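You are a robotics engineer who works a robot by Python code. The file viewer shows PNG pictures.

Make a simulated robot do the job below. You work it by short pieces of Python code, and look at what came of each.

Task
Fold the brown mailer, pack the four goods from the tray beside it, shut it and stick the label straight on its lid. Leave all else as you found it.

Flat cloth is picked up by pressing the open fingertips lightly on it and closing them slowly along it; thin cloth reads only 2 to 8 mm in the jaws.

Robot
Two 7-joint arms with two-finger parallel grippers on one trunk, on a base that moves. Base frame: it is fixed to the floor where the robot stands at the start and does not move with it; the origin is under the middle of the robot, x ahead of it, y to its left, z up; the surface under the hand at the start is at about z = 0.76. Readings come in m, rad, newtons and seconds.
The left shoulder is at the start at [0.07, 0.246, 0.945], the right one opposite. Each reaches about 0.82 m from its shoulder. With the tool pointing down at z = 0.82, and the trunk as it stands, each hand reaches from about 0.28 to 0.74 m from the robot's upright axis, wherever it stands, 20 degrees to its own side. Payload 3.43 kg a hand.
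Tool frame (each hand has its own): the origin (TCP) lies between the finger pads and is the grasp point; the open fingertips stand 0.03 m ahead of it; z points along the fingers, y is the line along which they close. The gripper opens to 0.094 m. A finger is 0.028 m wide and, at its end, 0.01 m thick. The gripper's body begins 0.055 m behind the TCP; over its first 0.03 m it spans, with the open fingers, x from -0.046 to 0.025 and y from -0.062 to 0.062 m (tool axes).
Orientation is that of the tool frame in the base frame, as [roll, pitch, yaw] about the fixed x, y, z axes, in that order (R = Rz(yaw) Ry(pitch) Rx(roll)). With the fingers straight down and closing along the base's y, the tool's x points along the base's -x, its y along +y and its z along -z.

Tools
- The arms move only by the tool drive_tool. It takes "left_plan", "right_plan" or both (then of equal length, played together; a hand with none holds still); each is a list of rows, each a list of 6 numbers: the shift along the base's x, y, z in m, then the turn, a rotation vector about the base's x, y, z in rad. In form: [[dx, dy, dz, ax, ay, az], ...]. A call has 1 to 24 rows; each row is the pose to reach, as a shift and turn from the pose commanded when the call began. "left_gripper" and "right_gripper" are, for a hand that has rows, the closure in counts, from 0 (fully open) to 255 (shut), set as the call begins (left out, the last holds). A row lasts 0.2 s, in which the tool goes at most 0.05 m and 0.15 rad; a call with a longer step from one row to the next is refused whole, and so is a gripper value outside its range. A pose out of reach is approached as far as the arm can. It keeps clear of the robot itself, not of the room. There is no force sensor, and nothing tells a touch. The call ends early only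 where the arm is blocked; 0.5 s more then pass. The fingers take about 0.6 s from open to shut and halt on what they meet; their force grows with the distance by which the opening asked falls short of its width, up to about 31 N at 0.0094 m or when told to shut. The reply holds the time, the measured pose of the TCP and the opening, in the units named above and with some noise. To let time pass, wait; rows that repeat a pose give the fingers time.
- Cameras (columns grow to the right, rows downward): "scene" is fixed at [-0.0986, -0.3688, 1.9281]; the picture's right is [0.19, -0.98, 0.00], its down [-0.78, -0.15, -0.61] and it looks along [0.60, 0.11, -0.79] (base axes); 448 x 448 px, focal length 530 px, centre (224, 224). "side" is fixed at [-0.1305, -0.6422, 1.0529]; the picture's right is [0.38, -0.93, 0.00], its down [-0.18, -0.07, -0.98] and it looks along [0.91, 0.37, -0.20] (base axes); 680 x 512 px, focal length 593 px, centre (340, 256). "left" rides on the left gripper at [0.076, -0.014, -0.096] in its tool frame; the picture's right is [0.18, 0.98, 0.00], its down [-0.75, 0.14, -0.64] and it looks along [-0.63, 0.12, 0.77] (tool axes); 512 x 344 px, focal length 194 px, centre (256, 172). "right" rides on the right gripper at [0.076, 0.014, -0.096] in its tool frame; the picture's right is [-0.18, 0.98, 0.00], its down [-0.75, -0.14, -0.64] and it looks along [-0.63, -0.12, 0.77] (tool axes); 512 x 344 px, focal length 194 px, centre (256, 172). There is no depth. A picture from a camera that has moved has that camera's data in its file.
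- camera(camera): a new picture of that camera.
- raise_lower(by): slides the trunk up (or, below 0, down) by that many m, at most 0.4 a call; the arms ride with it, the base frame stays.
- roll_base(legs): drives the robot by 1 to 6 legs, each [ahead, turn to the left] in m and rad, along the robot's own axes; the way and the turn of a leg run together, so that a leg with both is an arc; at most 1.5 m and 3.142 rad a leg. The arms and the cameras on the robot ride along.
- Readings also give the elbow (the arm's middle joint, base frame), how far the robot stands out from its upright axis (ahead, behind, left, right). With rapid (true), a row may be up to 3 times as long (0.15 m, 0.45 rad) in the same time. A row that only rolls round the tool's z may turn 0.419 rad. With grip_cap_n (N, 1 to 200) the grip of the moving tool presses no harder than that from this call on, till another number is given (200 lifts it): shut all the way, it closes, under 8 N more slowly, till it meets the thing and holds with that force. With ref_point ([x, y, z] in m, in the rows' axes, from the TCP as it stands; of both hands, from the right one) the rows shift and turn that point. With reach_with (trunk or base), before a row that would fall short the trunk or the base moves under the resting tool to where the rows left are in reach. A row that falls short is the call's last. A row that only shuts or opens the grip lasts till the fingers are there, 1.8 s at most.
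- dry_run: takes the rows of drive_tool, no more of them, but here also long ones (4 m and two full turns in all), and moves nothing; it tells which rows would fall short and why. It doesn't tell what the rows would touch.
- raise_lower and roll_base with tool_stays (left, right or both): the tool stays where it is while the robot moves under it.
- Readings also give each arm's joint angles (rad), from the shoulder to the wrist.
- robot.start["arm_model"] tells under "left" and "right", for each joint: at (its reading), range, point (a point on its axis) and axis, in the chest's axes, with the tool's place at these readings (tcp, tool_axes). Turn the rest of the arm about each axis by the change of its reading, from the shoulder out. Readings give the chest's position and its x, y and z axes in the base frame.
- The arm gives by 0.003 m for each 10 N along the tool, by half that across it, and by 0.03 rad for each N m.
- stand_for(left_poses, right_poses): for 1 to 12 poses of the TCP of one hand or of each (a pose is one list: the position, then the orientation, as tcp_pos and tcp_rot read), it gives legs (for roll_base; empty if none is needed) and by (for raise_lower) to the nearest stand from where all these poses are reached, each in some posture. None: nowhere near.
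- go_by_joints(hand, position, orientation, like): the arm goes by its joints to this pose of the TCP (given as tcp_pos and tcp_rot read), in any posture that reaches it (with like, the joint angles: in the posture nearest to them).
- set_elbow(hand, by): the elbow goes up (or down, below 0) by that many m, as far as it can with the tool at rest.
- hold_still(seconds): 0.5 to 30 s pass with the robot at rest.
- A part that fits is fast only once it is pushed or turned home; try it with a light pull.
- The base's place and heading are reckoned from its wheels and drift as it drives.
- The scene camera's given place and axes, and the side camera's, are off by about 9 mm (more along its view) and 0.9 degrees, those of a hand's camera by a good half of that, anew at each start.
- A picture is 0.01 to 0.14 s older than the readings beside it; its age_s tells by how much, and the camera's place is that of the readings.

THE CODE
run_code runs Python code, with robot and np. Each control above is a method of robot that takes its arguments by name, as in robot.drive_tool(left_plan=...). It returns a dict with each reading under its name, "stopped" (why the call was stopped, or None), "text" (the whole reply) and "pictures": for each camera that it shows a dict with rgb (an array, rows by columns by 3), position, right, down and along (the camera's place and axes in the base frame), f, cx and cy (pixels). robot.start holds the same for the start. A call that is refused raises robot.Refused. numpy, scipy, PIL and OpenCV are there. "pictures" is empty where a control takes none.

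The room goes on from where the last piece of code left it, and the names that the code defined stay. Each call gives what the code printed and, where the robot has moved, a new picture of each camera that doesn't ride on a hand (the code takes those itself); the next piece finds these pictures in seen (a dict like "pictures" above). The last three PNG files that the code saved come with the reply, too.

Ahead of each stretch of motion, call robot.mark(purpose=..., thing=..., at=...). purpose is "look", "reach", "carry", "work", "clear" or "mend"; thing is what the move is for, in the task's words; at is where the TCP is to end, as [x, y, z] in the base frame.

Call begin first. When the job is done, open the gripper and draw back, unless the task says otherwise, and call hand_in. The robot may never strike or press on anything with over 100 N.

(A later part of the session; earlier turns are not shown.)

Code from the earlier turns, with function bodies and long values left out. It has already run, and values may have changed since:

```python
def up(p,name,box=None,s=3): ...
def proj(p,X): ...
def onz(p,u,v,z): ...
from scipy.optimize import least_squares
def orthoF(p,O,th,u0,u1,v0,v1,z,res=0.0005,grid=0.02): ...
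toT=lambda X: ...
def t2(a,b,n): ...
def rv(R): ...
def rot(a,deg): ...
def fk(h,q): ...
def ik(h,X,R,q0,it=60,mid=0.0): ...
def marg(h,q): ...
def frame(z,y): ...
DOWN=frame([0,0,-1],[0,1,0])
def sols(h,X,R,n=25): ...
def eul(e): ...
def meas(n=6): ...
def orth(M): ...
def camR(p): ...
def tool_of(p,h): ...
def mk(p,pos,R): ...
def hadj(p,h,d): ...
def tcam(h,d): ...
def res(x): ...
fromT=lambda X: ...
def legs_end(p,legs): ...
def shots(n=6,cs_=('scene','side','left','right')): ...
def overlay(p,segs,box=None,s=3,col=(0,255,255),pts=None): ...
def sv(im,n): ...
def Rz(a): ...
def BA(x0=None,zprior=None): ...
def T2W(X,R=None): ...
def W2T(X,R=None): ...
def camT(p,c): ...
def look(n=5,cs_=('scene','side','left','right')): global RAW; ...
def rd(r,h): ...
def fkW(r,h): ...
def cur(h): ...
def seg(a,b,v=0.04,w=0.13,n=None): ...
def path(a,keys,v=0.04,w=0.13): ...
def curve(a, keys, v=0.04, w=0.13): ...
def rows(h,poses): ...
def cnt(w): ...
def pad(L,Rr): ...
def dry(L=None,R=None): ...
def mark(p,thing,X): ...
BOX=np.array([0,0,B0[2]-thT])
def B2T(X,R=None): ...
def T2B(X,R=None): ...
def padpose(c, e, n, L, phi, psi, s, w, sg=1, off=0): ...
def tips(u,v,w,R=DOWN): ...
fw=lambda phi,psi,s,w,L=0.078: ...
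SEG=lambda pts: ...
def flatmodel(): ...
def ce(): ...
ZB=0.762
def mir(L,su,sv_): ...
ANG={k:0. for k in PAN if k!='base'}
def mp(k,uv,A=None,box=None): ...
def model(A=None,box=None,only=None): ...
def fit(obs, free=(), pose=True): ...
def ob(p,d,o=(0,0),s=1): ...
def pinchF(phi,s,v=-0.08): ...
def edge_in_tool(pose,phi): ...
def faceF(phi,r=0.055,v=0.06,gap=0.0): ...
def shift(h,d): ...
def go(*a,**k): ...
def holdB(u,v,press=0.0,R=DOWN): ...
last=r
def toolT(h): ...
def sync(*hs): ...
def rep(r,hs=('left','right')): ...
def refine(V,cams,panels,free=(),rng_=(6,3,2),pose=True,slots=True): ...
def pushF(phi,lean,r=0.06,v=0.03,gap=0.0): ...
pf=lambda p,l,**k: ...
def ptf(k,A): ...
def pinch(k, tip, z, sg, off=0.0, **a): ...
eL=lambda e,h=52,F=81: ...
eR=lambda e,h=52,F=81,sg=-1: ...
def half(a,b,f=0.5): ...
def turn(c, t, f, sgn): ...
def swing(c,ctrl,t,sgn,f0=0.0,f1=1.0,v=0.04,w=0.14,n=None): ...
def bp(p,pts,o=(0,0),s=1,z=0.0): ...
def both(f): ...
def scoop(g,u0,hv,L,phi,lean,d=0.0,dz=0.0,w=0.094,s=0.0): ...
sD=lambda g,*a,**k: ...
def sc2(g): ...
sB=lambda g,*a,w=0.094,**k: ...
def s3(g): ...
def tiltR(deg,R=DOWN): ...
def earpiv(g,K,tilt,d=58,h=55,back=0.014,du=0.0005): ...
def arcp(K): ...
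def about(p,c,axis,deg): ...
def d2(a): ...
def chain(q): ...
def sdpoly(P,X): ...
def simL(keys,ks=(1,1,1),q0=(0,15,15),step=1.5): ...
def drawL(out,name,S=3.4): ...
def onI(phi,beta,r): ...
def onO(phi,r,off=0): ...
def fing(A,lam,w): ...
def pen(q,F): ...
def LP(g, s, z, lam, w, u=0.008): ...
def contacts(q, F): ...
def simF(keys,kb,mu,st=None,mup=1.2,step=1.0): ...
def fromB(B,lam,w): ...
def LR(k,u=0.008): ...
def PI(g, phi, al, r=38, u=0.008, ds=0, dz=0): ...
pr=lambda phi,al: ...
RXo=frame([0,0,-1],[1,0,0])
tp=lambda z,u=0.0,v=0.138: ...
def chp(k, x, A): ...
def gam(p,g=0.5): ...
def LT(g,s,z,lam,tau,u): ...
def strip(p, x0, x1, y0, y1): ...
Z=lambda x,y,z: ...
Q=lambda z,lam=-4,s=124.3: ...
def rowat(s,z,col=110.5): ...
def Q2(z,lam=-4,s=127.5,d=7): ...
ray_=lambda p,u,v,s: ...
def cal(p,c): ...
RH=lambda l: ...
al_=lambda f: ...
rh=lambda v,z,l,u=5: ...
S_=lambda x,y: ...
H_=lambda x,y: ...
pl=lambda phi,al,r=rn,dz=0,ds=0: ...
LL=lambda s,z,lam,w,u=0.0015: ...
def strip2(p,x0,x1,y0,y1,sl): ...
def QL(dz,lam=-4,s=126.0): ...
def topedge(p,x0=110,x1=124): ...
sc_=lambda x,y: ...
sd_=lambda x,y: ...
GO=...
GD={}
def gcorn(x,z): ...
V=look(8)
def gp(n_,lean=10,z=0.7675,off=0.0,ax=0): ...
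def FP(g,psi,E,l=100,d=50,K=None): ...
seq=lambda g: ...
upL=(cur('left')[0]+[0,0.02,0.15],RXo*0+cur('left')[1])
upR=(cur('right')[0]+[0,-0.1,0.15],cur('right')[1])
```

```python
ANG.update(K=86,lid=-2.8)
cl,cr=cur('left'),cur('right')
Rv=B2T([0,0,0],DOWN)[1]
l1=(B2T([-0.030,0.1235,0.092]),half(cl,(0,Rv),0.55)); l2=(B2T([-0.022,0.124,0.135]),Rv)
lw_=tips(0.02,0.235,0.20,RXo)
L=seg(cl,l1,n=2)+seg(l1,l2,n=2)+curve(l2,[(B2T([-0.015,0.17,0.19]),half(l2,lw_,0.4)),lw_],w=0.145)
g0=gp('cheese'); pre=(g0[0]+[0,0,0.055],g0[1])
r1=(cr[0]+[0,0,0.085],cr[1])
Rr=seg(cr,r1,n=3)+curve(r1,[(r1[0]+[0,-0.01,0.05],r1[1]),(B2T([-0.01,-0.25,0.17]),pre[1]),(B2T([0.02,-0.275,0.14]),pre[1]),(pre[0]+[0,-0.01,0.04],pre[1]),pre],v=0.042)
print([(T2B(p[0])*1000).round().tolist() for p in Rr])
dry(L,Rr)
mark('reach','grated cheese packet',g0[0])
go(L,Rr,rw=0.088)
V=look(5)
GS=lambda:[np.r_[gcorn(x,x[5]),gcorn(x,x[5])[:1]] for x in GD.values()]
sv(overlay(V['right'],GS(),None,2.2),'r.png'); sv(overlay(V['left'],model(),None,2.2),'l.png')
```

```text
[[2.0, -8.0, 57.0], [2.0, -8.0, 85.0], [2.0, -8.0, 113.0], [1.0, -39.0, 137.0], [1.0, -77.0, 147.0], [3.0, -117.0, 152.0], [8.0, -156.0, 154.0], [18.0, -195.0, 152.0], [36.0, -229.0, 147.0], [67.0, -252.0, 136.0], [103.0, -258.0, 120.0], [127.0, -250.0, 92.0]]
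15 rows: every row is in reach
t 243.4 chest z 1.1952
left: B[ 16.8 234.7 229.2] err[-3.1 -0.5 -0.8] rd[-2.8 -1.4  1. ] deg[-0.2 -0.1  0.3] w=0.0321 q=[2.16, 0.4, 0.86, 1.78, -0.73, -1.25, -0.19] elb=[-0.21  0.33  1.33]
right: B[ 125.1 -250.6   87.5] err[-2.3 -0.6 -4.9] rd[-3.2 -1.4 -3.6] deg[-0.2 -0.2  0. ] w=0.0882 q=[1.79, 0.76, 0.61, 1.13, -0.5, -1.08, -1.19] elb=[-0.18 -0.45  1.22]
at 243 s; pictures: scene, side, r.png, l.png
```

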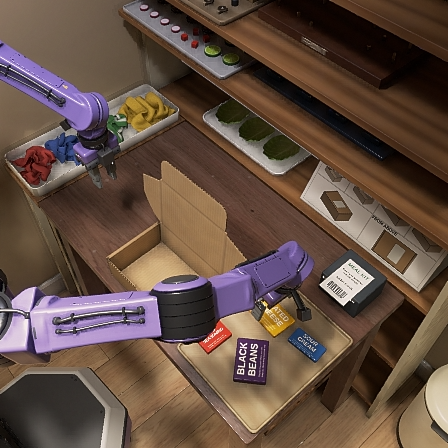

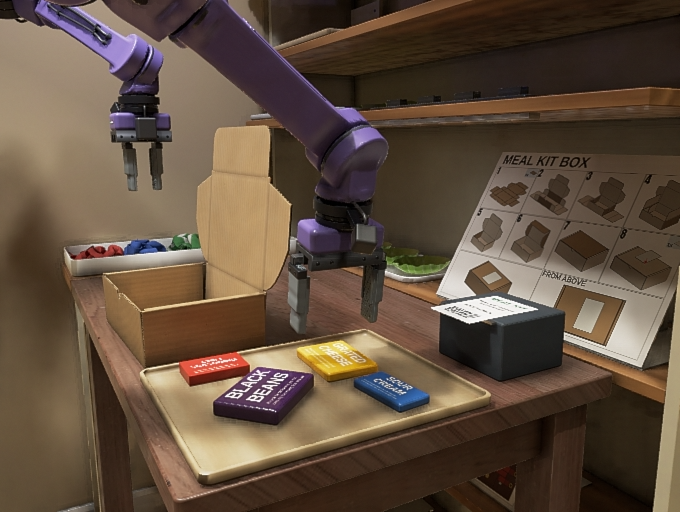

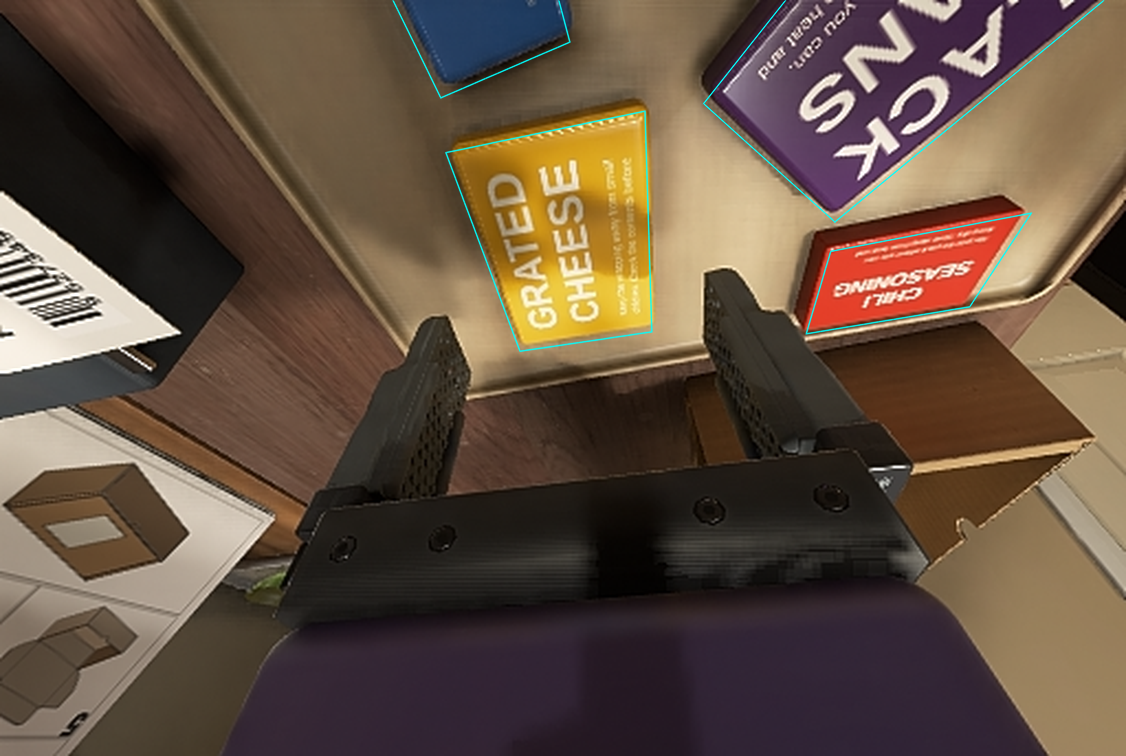

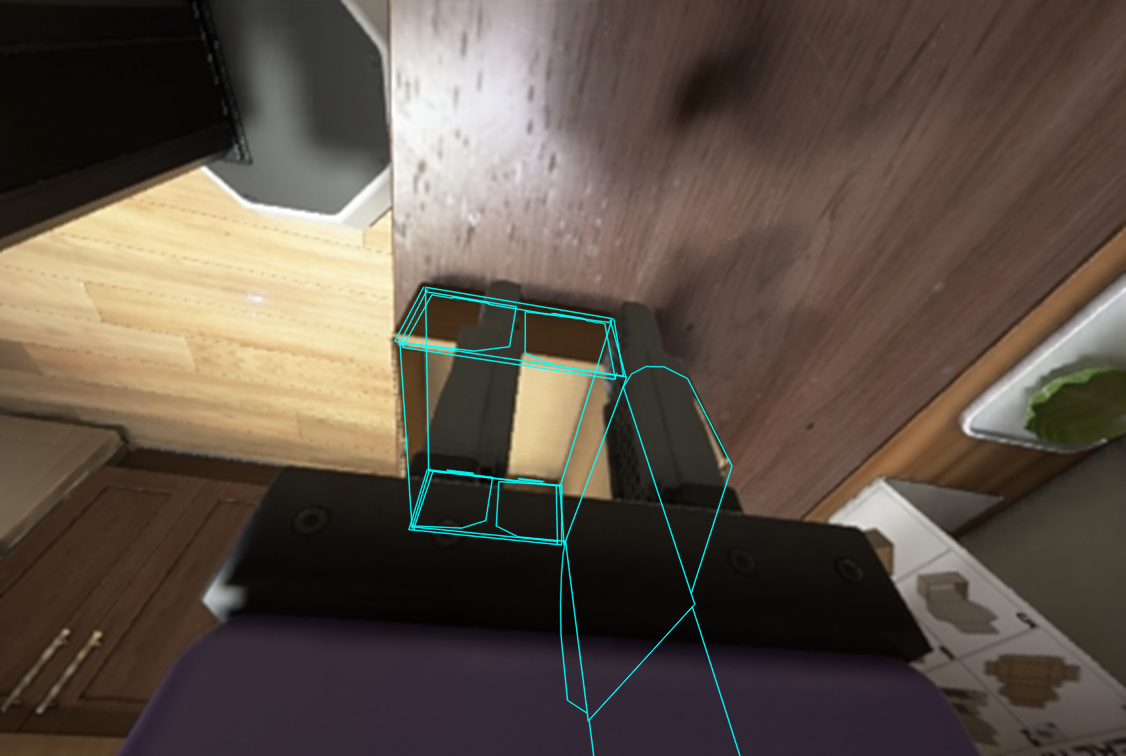

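```python
def off(p,d): return (p[0]+np.array(d)/1000,p[1])
g=off(gp('cheese',z=0.7665),(2.5,-1,4))
go(None,seg(cur('right'),off(g,(0,0,12)),n=2)+[g],quiet=True); rep(last,('right',))
go(None,[g],rw=0,grip_cap_n=12,quiet=True); print('w',last['right_width'])
def putRX(u,v,zb,lean=10): return tips(u/1000,v/1000,(zb+1.7+14*np.sin(np.radians(lean)))/1000,RH(lean))
p=off(putRX(5,-52,0),(2,0.5,1.2)); pu=off(p,(0,0,62))
Rr=[off(g,(0,0,14))]+curve(off(g,(0,0,14)),[off(g,(0,-10,90)),(B2T([0.0,-0.30,0.15]),p[1]),(B2T([0.0,-0.2,0.165]),p[1]),off(p,(0,8,140)),off(p,(0,2,100)),pu],v=0.042)+seg(pu,off(p,(0,0,10)),n=2)+[off(p,(0,0,3)),p]
print([(T2B(q[0])*1000).round().tolist() for q in Rr])
if 0.06<last['right_width']<0.072:
    mark('carry','grated cheese packet',p[0]); go(None,Rr)
    V=look(4); up(V['right'],'r.png',None,2); up(V['side'],'d.png',(80,130,440,400),3)
```

```text
right: B[ 128.4 -251.    37. ] err[-1.5  0.1 -3.5] rd[-2.1  1.2 -2.7] deg[-0.  -0.2  0. ] w=0.0882 q=[1.62, 0.7, 0.66, 0.99, -0.45, -1.02, -1.28] elb=[-0.17 -0.43  1.18]
w 0.0696
[[130.0, -251.0, 54.0], [116.0, -258.0, 91.0], [87.0, -260.0, 117.0], [55.0, -247.0, 137.0], [31.0, -217.0, 149.0], [17.0, -181.0, 155.0], [10.0, -141.0, 156.0], [7.0, -102.0, 151.0], [7.0, -66.0, 134.0], [7.0, -57.0, 97.0], [7.0, -57.0, 71.0], [7.0, -57.0, 45.0], [7.0, -57.0, 38.0], [7.0, -57.0, 35.0]]
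t 249.1 chest z 1.193
left: B[ 16.7 234.8 229.5] err[-3.3 -0.3 -0.5] rd[-3.  -1.2  1.2] deg[-0.3 -0.2  0.3] w=0.0321 q=[2.16, 0.4, 0.86, 1.78, -0.72, -1.25, -0.19] elb=[-0.21  0.32  1.33]
right: B[  6.  -58.2  34.1] err[-1.  -1.4 -0.8] rd[-0.2  0.1 -1.2] deg[-0.1 -0.2 -0.2] w=0.0696 q=[1.88, 0.56, 0.49, 1.76, -1.04, -0.59, -0.59] elb=[-0.16 -0.4   1.25]
at 249 s; pictures: scene, side, r.png, d.png
```

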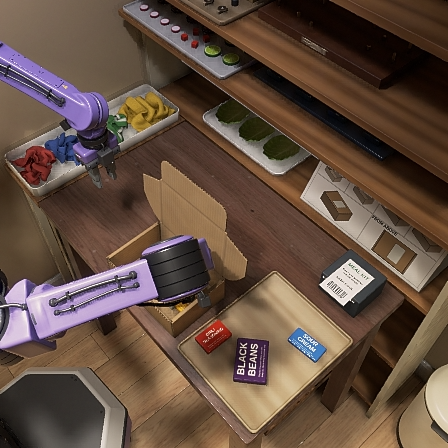

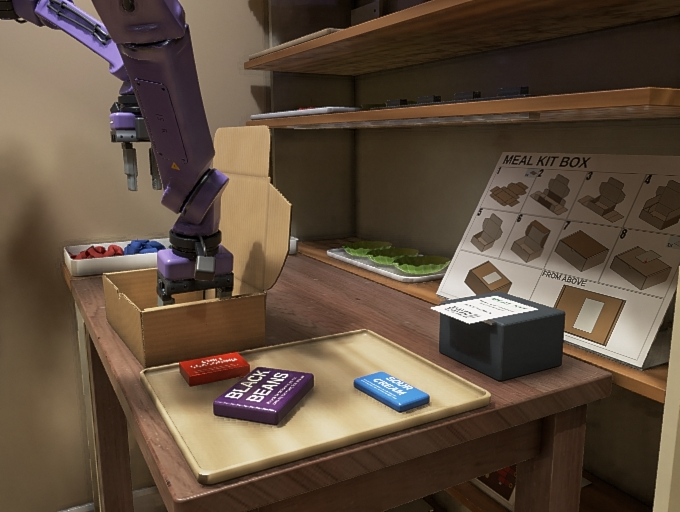

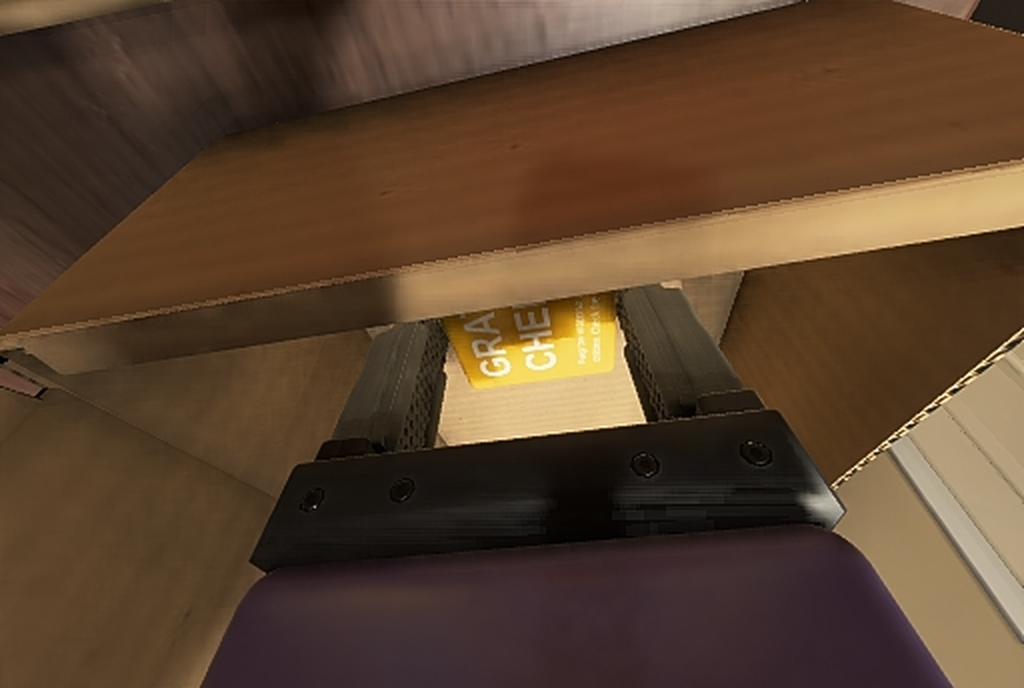

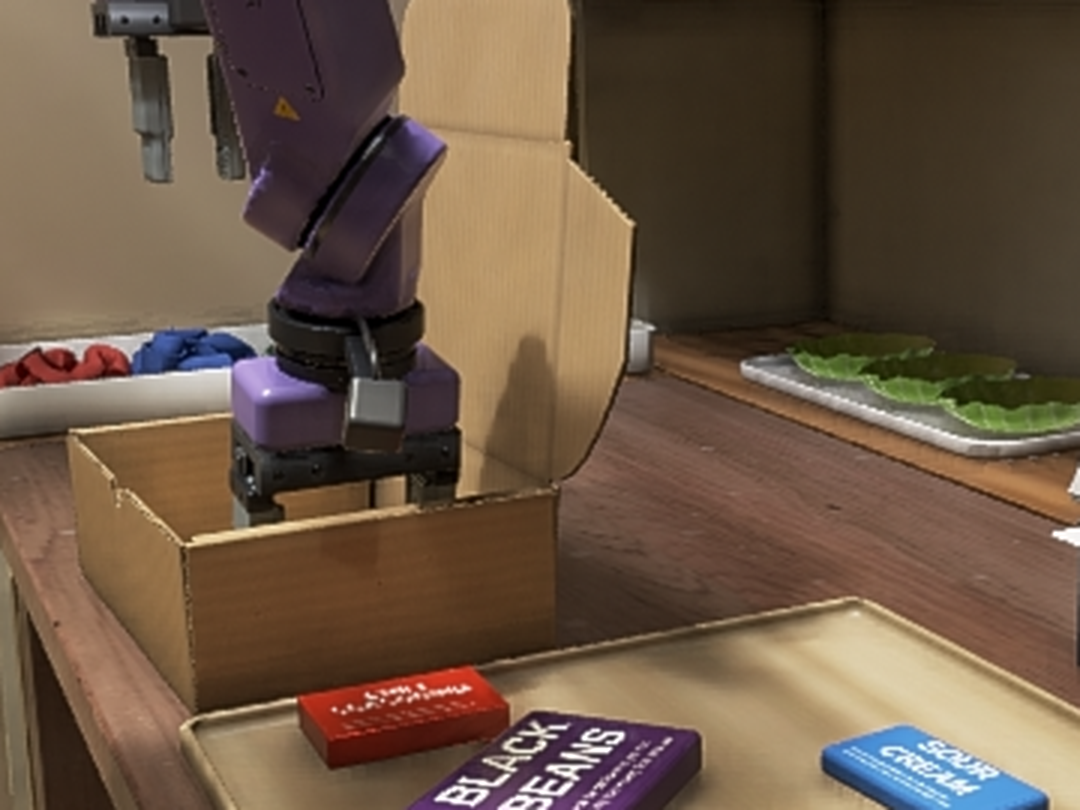

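```python
cr=cur('right')
g=off(gp('cream',z=0.7663),(2.5,-1,3.6)); pre=off(g,(0,0,14))
r1=off(cr,(0,0,75))
Rr=[cr,off(cr,(0,0,12))]+seg(off(cr,(0,0,12)),r1,n=2)+curve(r1,[off(cr,(0,-5,135)),(B2T([-0.01,-0.27,0.175]),cr[1]),(B2T([0.04,-0.34,0.14]),g[1]),off(g,(0,0,75)),pre],v=0.044)
print([(T2B(q[0])*1000).round().tolist() for q in Rr])
mark('clear','grated cheese packet',r1[0]); go(None,Rr[:2],rw=0.078,quiet=True)
mark('reach','sour cream packet',g[0]); go(None,Rr[2:])
V=look(4,('right',)); sv(overlay(V['right'],GS(),(130,60,390,260),4),'r.png')
```

```text
[[7.0, -57.0, 35.0], [7.0, -57.0, 47.0], [7.0, -57.0, 78.0], [7.0, -57.0, 110.0], [6.0, -84.0, 138.0], [6.0, -124.0, 150.0], [9.0, -165.0, 155.0], [16.0, -205.0, 156.0], [26.0, -245.0, 152.0], [42.0, -283.0, 145.0], [64.0, -316.0, 133.0], [91.0, -341.0, 116.0], [120.0, -358.0, 91.0], [135.0, -363.0, 54.0]]
t 253.4 chest z 1.1942
left: B[ 17.2 234.8 229.2] err[-2.8 -0.3 -0.8] rd[-2.5 -1.2  0.9] deg[-0.2 -0.1  0.3] w=0.0321 q=[2.16, 0.4, 0.86, 1.78, -0.73, -1.25, -0.19] elb=[-0.21  0.32  1.33]
right: B[ 133.8 -363.1   51. ] err[-1.1 -0.  -2.9] rd[-1.  -0.5 -1.4] deg[-0.2 -0.2  0.2] w=0.0784 q=[1.36, 0.62, 0.77, 0.33, -0.13, -1.44, -1.67] elb=[-0.17 -0.41  1.12]
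at 253 s; pictures: scene, side, r.png
```

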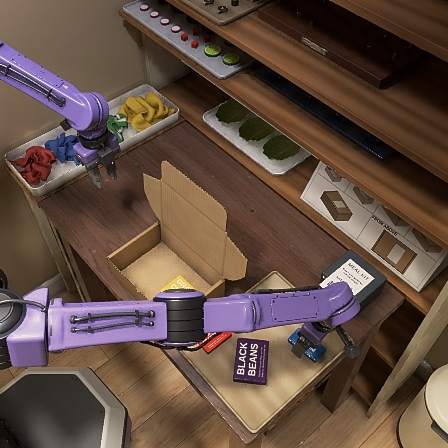

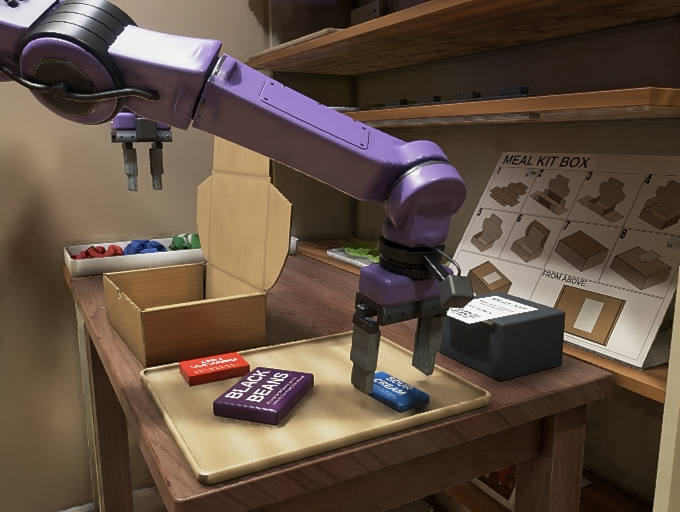

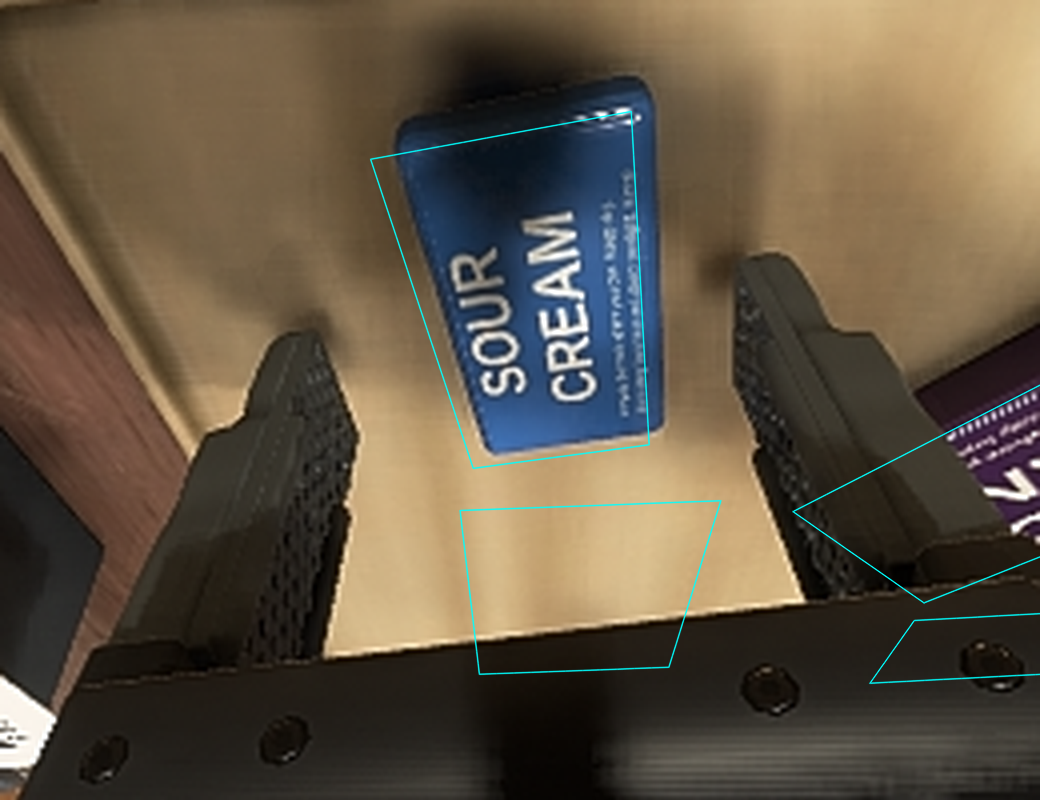

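```python
g=off(gp('cream',z=0.7663),(-3,-2,2.4))
go(None,[off(g,(0,0,5)),g],quiet=True); rep(last,('right',))
go(None,[g],rw=0,grip_cap_n=10,quiet=True); print('w',last['right_width'])
p=off(putRX(5,-52,10.8),(1,1,0.8)); pu=off(p,(0,0,55))
Rr=[off(g,(0,0,14))]+curve(off(g,(0,0,14)),[off(g,(-15,0,85)),(B2T([0.0,-0.33,0.15]),p[1]),(B2T([0.0,-0.2,0.165]),p[1]),off(p,(0,8,128)),off(p,(0,2,92)),pu],v=0.044)+seg(pu,off(p,(0,0,10)),n=2)+[off(p,(0,0,3)),p]
print([(T2B(q[0])*1000).round().tolist() for q in Rr])
if 0.038<last['right_width']<0.048:
    mark('carry','sour cream packet',p[0]); go(None,Rr)
    V=look(4); up(V['right'],'r.png',None,2)
```

```text
right: B[ 129.  -363.8   36. ] err[-0.4  0.1 -2.7] rd[ 0.4  0.8 -2.7] deg[-0.4 -0.2  0.1] w=0.0784 q=[1.32, 0.62, 0.77, 0.32, -0.13, -1.41, -1.7] elb=[-0.17 -0.41  1.12]
w 0.0429
[[129.0, -364.0, 53.0], [110.0, -358.0, 89.0], [81.0, -339.0, 114.0], [56.0, -309.0, 131.0], [37.0, -274.0, 143.0], [23.0, -234.0, 150.0], [14.0, -193.0, 154.0], [9.0, -151.0, 156.0], [6.0, -109.0, 152.0], [6.0, -69.0, 138.0], [6.0, -56.0, 100.0], [6.0, -56.0, 78.0], [6.0, -56.0, 55.0], [6.0, -56.0, 48.0], [6.0, -56.0, 45.0]]
t 260.6 chest z 1.1961
left: B[ 16.6 235.7 230.7] err[-3.4  0.5  0.7] rd[-3.5 -1.2 -0.7] deg[-0.3 -0.2  0.4] w=0.0321 q=[2.15, 0.39, 0.85, 1.78, -0.73, -1.25, -0.19] elb=[-0.21  0.32  1.33]
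right: B[  5.2 -56.3  46.8] err[-0.8 -0.   1.6] rd[-1.4 -1.1  1.7] deg[-0.2 -0.3  0.2] w=0.0428 q=[1.92, 0.55, 0.47, 1.78, -1.01, -0.59, -0.61] elb=[-0.16 -0.4   1.26]
at 261 s; pictures: scene, side, r.png
```

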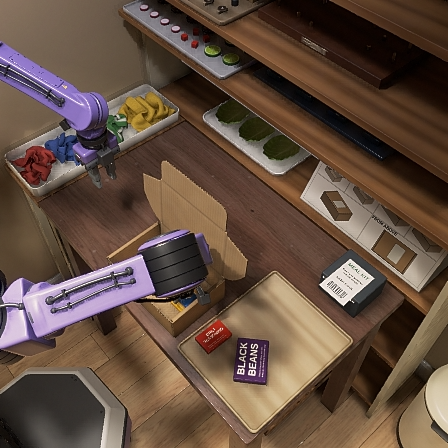

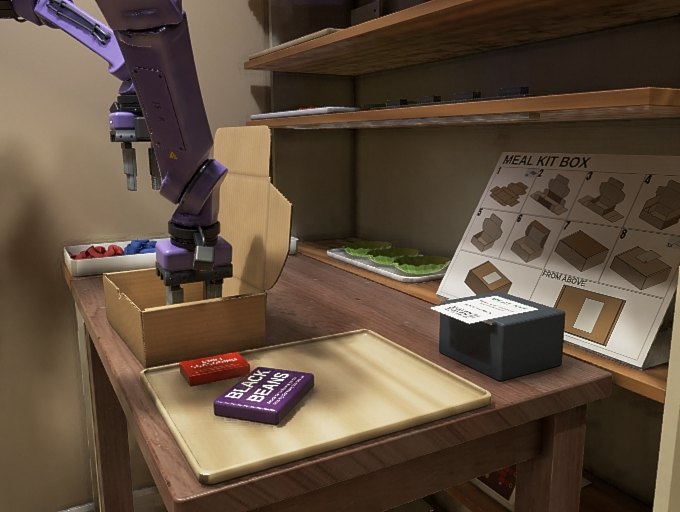

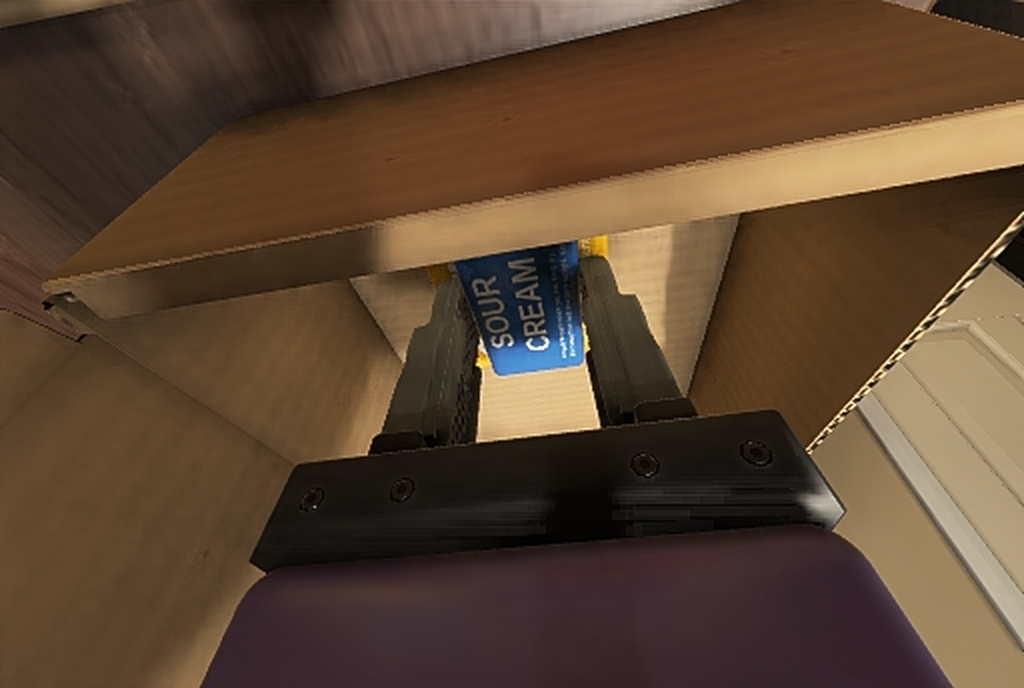

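```python
cr=cur('right')
g=off(gp('beans',z=0.7668),(0,-2,2.5)); pre=off(g,(0,0,22))
r1=off(cr,(0,0,62))
Rr=[off(cr,(0,0,12))]+seg(off(cr,(0,0,12)),r1,n=2)+curve(r1,[off(cr,(0,-5,125)),(B2T([-0.01,-0.2,0.18]),half(cr,g,0.5)),off(g,(-5,0,115)),pre],v=0.044)
print([(T2B(q[0])*1000).round().tolist() for q in Rr])
mark('clear','sour cream packet',r1[0]); go(None,[cr]+Rr[:3],rw=0.060,quiet=True)
mark('reach','black beans packet',g[0]); go(None,Rr[3:],rw=0.092)
V=look(4); sv(overlay(V['right'],GS(),(130,20,390,260),4),'r.png')
def rectB(u,v,lu,lv,z): return np.array([B2T([(u+i*lu/2)/1000,(v+j*lv/2)/1000,z/1000]) for i,j in ((-1,1),(1,1),(1,-1),(-1,-1),(-1,1))])
sv(overlay(V['scene'],model(only=['base'])+[rectB(5,-52,69,101,10.6),rectB(5,-52,43,84,20)],(95,215,245,345),7),'s.png')
```

```text
[[6.0, -56.0, 57.0], [6.0, -56.0, 82.0], [6.0, -56.0, 107.0], [4.0, -80.0, 141.0], [1.0, -119.0, 156.0], [-1.0, -157.0, 160.0], [-2.0, -194.0, 158.0], [-3.0, -229.0, 151.0], [-2.0, -264.0, 134.0], [0.0, -292.0, 103.0], [3.0, -302.0, 61.0]]
t 264.5 chest z 1.1954
left: B[ 17.  235.5 230.6] err[-3.   0.4  0.6] rd[-3.  -1.5  0.3] deg[-0.3 -0.2  0.3] w=0.0321 q=[2.15, 0.39, 0.85, 1.78, -0.73, -1.25, -0.19] elb=[-0.21  0.32  1.33]
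right: B[   2.4 -305.2   58.6] err[-0.4 -3.1 -2.7] rd[-1.4 -2.9 -3.6] deg[-0.3  0.   0.4] w=0.0927 q=[2.2, 1.03, 0.11, 1.67, -0.91, -0.62, -0.43] elb=[-0.26 -0.51  1.26]
at 265 s; pictures: scene, side, r.png, s.png
```

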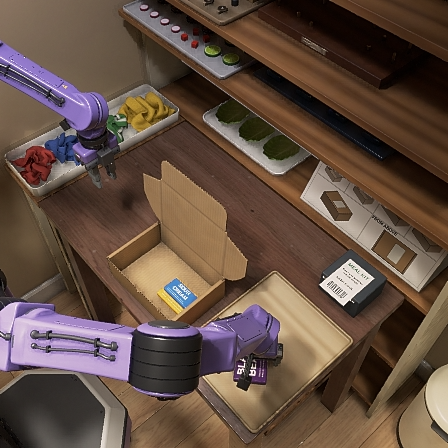

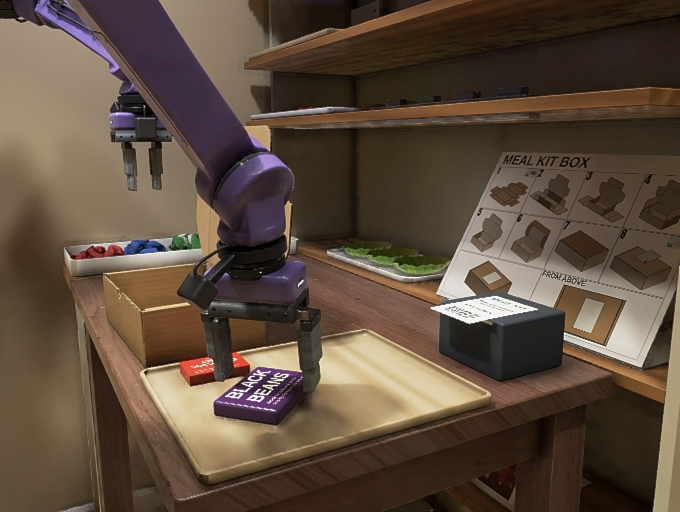

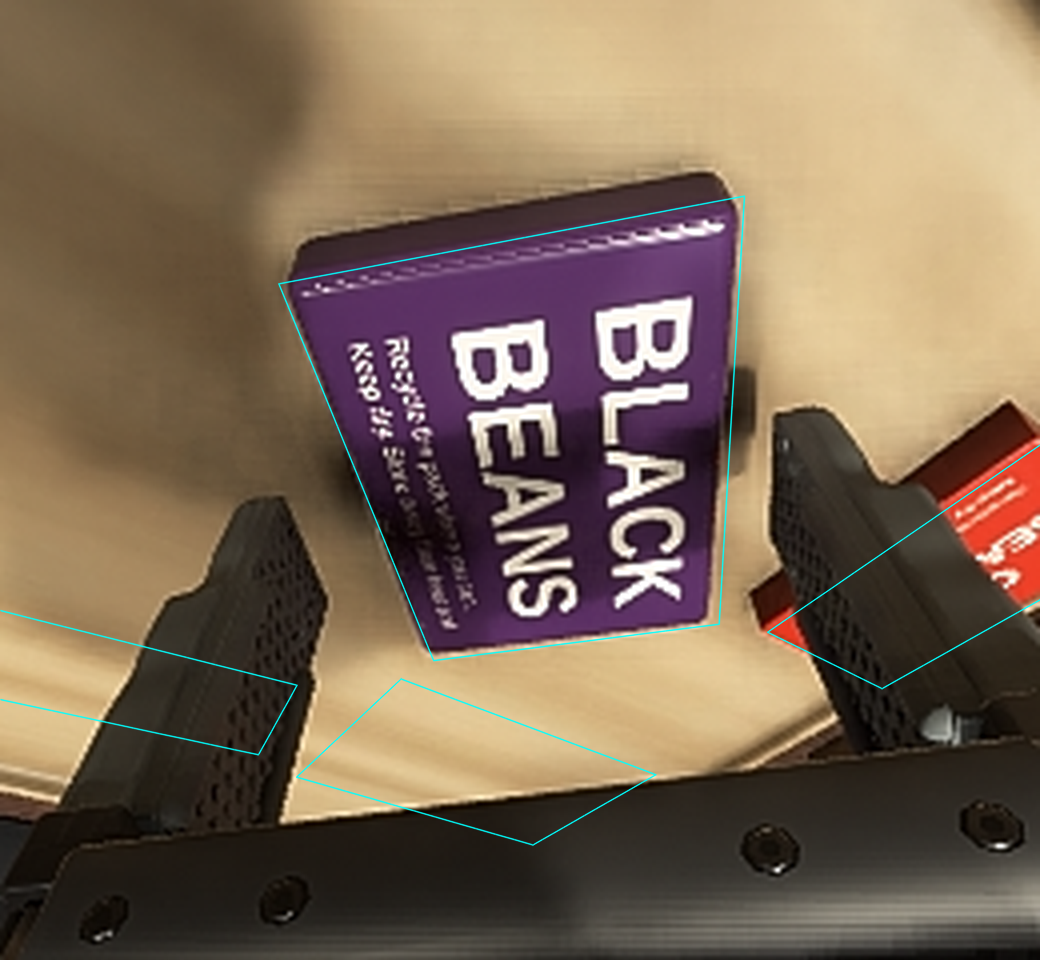

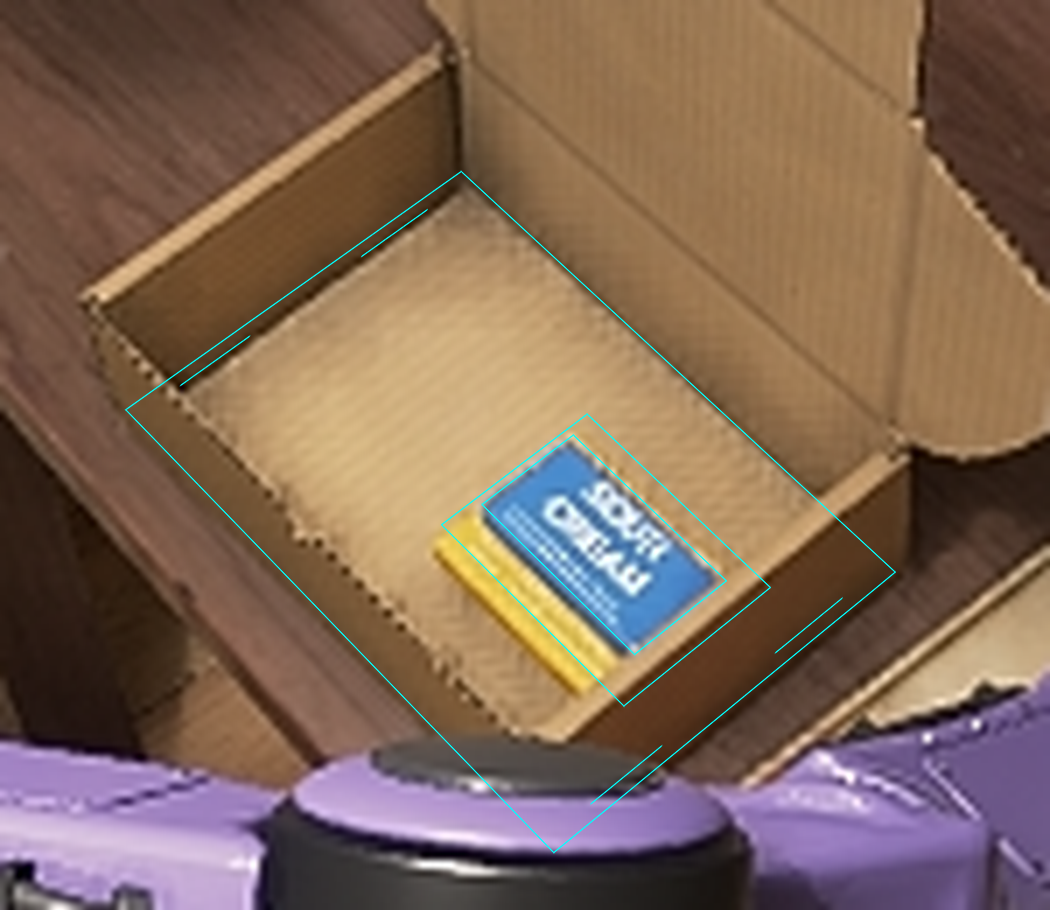

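```python
g=off(gp('beans',z=0.7668),(0.8,2.5,2.8))
go(None,[off(g,(0,0,8)),g],quiet=True); rep(last,('right',))
go(None,[g],rw=0,grip_cap_n=14,quiet=True); print('w',last['right_width'])
RD=Rz(-np.pi/2)@RH(10)
p=off(tips(0.012,0.049,(1.9+14*np.sin(np.radians(10)))/1000,RD),(1.5,0.3,1.2)); pu=off(p,(0,-4,62))
Rr=[off(g,(0,0,14))]+curve(off(g,(0,0,14)),[off(g,(-3,0,125)),(B2T([0.0,-0.2,0.175]),half(g,p,0.6)),(B2T([0.0,-0.03,0.165]),p[1]),off(p,(0,-8,105)),pu],v=0.044)+seg(pu,off(p,(0,0,16)),n=2)
print([(T2B(q[0])*1000).round().tolist() for q in Rr])
if 0.068<last['right_width']<0.078:
    mark('carry','black beans packet',p[0]); go(None,Rr)
    V=look(4); sv(overlay(V['right'],model(only=['base']),None,2.2),'r.png'); up(V['side'],'d.png',(80,180,300,380),4.5)
```

```text
right: B[   1.7 -299.    38.3] err[-2.1 -1.4 -1.3] rd[-1.5 -2.2 -2. ] deg[-0.2  0.1  0.4] w=0.0927 q=[2.1, 1.01, 0.16, 1.65, -0.93, -0.57, -0.42] elb=[-0.25 -0.51  1.25]
w 0.0714
[[4.0, -298.0, 54.0], [3.0, -290.0, 95.0], [2.0, -265.0, 128.0], [1.0, -227.0, 147.0], [1.0, -186.0, 156.0], [1.0, -144.0, 159.0], [2.0, -102.0, 158.0], [3.0, -60.0, 153.0], [4.0, -19.0, 145.0], [6.0, 21.0, 129.0], [8.0, 45.0, 97.0], [8.0, 47.0, 74.0], [8.0, 49.0, 51.0]]
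t 270.5 chest z 1.1948
left: B[ 17.  235.8 231.3] err[-3.   0.7  1.3] rd[-2.4 -1.3  0. ] deg[-0.2 -0.2  0.4] w=0.0321 q=[2.16, 0.39, 0.85, 1.78, -0.73, -1.25, -0.19] elb=[-0.21  0.32  1.33]
right: B[ 4.3 49.9 48.1] err[-4.   0.6 -2.9] rd[-3.1  0.4 -2.8] deg[-0.2  0.1  0.1] w=0.0712 q=[2.1, -0.33, 0.21, 1.78, -0.53, -0.19, 1.02] elb=[-0.17 -0.16  1.31]
at 270 s; pictures: scene, side, r.png, d.png
```

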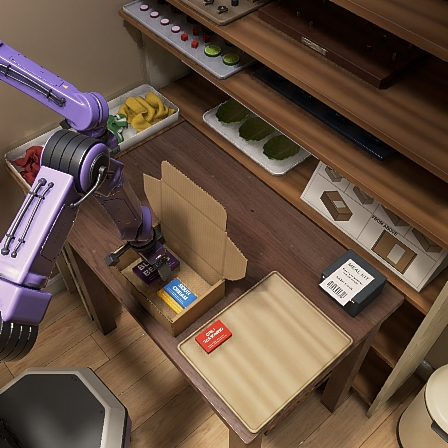

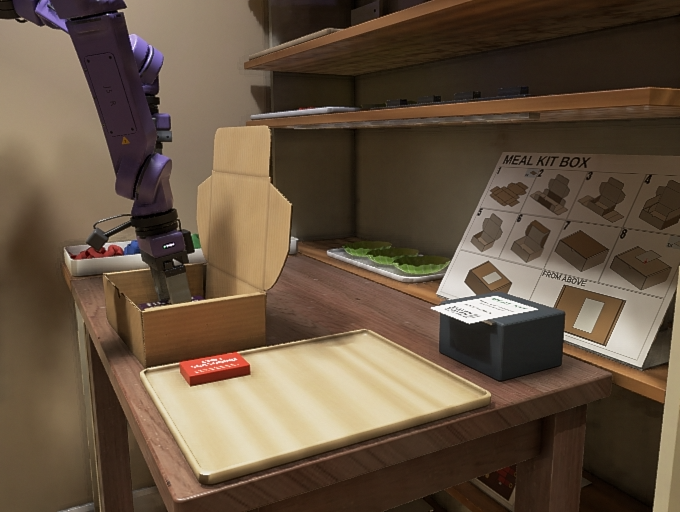

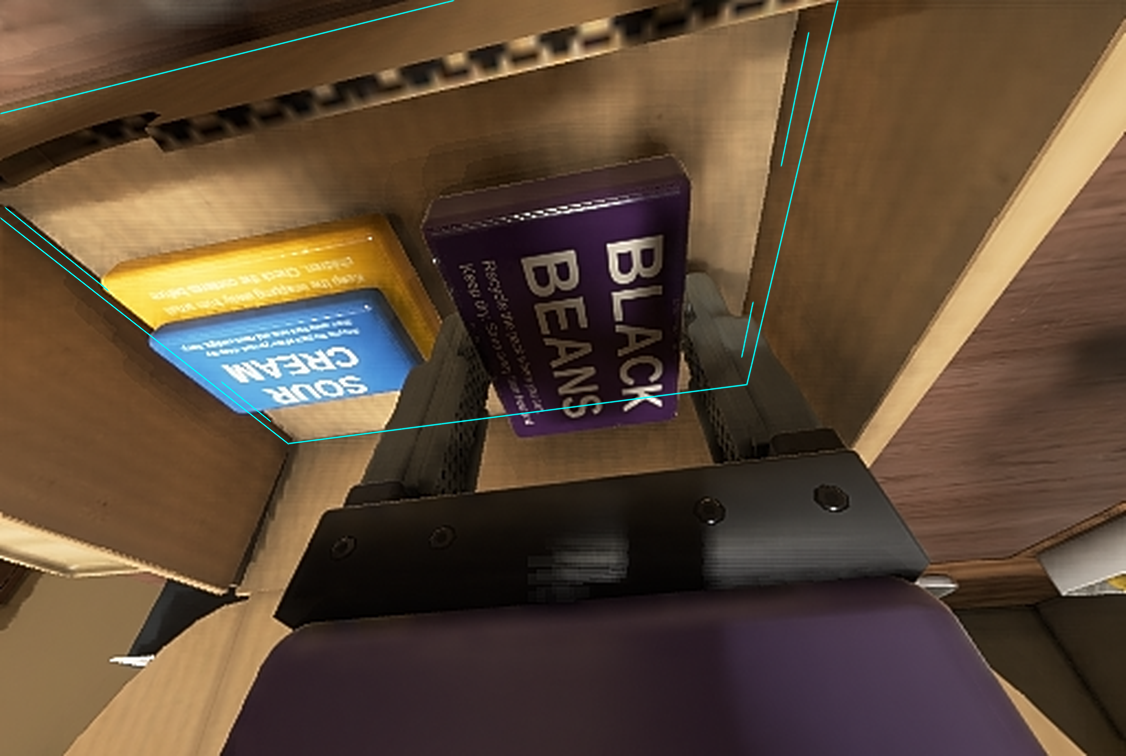

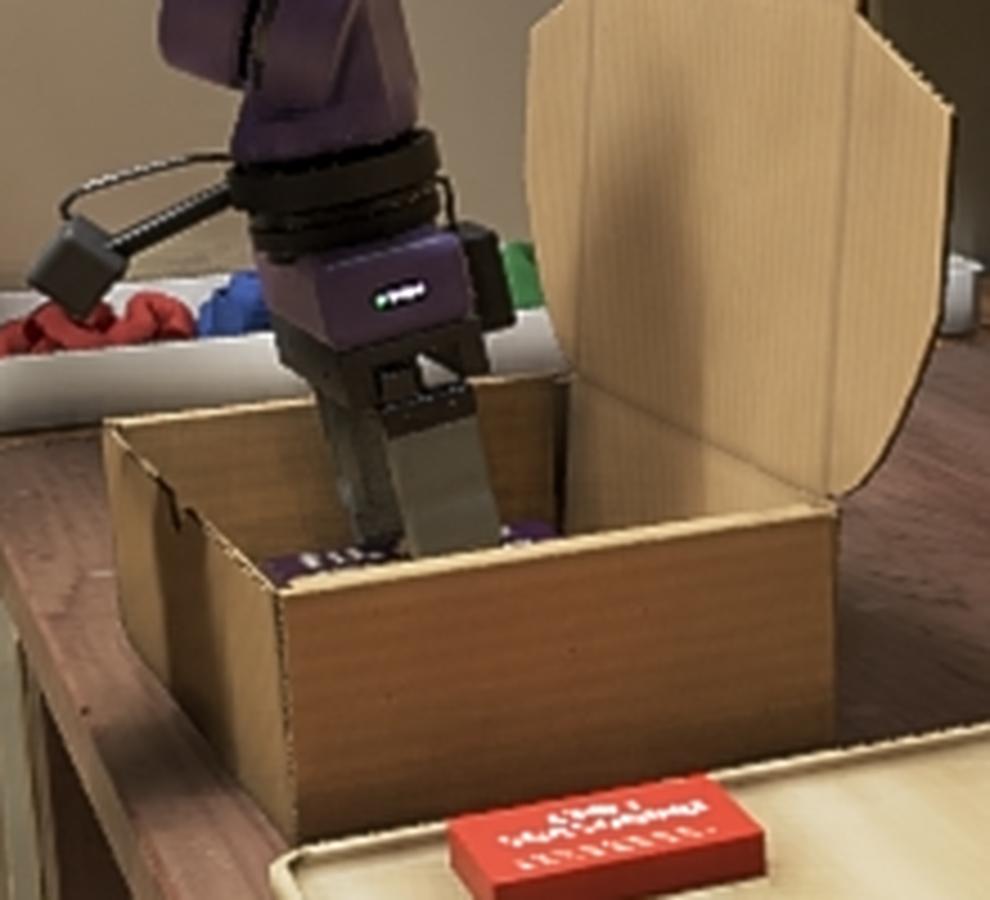

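```python
pR=V['right']; Zr=lambda x,y,z:(T2B(onz(pR,*H_(x,y),ZB+z/1000))*1000).round(1)
for nm,x,y,z in [('cheese FL',386,222,8),('cheese L',438,320,6),('cheese FR',103,278,8),('cream FL',382,293,17),('cream FR',150,338,17),('left foot',797,12,0),('left foot2',746,310,0),('right foot',10,208,0),('right foot2',118,305,0),('R back corner',288,442,0),('L top in',858,440,79),('L top in',1115,40,79),('beans FR',425,228,28),('beans FL',690,185,28),('beans BL',678,420,30)]: print(nm,Zr(x,y,z))
```

```text
cheese FL [-36.4  -2.3   8. ]
cheese L [ 5.9 -3.5  6. ]
cheese FR [ -35.6 -104.4    8. ]
cream FL [-17.7 -11.2  17. ]
cream FR [ -15.3 -101.2   17. ]
left foot [-63.9 114.9   0. ]
left foot2 [ 30.4 116.4   0. ]
right foot [ -59.  -117.4    0. ]
right foot2 [ -20.4 -121.6    0. ]
R back corner [  78.8 -122.9    0. ]
L top in [  1.7 114.5  79. ]
L top in [-74.4 114.1  79. ]
beans FR [-42.4  16.9  28. ]
beans FL [-40.8  84.9  28. ]
beans BL [58.5 84.1 30. ]
at 270 s; pictures: none, as the robot has not moved
```

```python
p=off(p,(2,-3.5,2.3))
go(None,[off(p,(0,0,4)),p],quiet=True); rep(last,('right',))
g=off(gp('chili',z=0.7668),(1.5,-1,2)); pre=off(g,(0,0,20))
r1=off(p,(0,0,50))
mark('clear','black beans packet',r1[0]); go(None,[p,off(p,(0,0,10)),off(p,(0,-2,30)),off(p,(0,-5,55))],rw=0.0765,quiet=True)
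c0=cur('right')
Rr=curve(c0,[off(p,(-5,-15,125)),(B2T([-0.012,-0.08,0.17]),half(c0,g,0.55)),(off(g,(0,-12,135))[0],g[1]),off(g,(0,-4,70)),pre],v=0.044,w=0.145)
print([(T2B(q[0])*1000).round().tolist() for q in Rr])
mark('reach','chili seasoning packet',g[0]); go(None,Rr,rw=0.092)
V=look(4); sv(overlay(V['right'],GS(),(130,20,390,260),4),'r.png'); up(V['scene'],'s.png',(95,215,245,345),7)
```

```text
right: B[ 7.6 45.8 34.3] err[-2.6  0.  -3.1] rd[-2.  -1.  -3.1] deg[-0.3  0.2  0.1] w=0.0712 q=[2.06, -0.33, 0.18, 1.75, -0.54, -0.17, 1.01] elb=[-0.17 -0.16  1.3 ]
[[6.0, 22.0, 126.0], [2.0, 0.0, 140.0], [-1.0, -21.0, 148.0], [-3.0, -43.0, 153.0], [-5.0, -65.0, 156.0], [-7.0, -87.0, 157.0], [-9.0, -110.0, 156.0], [-11.0, -132.0, 153.0], [-12.0, -155.0, 146.0], [-14.0, -178.0, 132.0], [-14.0, -197.0, 101.0], [-14.0, -198.0, 59.0]]
t 275.8 chest z 1.1962
left: B[ 16.8 235.3 231.5] err[-3.2  0.2  1.5] rd[-2.5 -1.8  0.1] deg[-0.2 -0.2  0.4] w=0.0321 q=[2.15, 0.39, 0.85, 1.78, -0.73, -1.24, -0.19] elb=[-0.21  0.32  1.33]
right: B[ -17.4 -197.4   54.7] err[-3.   0.4 -4. ] rd[-2.7 -0.4 -3.5] deg[-0.2  0.1  0.1] w=0.0928 q=[2.06, 0.97, 0.34, 1.82, -1.03, -0.73, -0.87] elb=[-0.24 -0.5   1.25]
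at 276 s; pictures: scene, side, r.png, s.png
```

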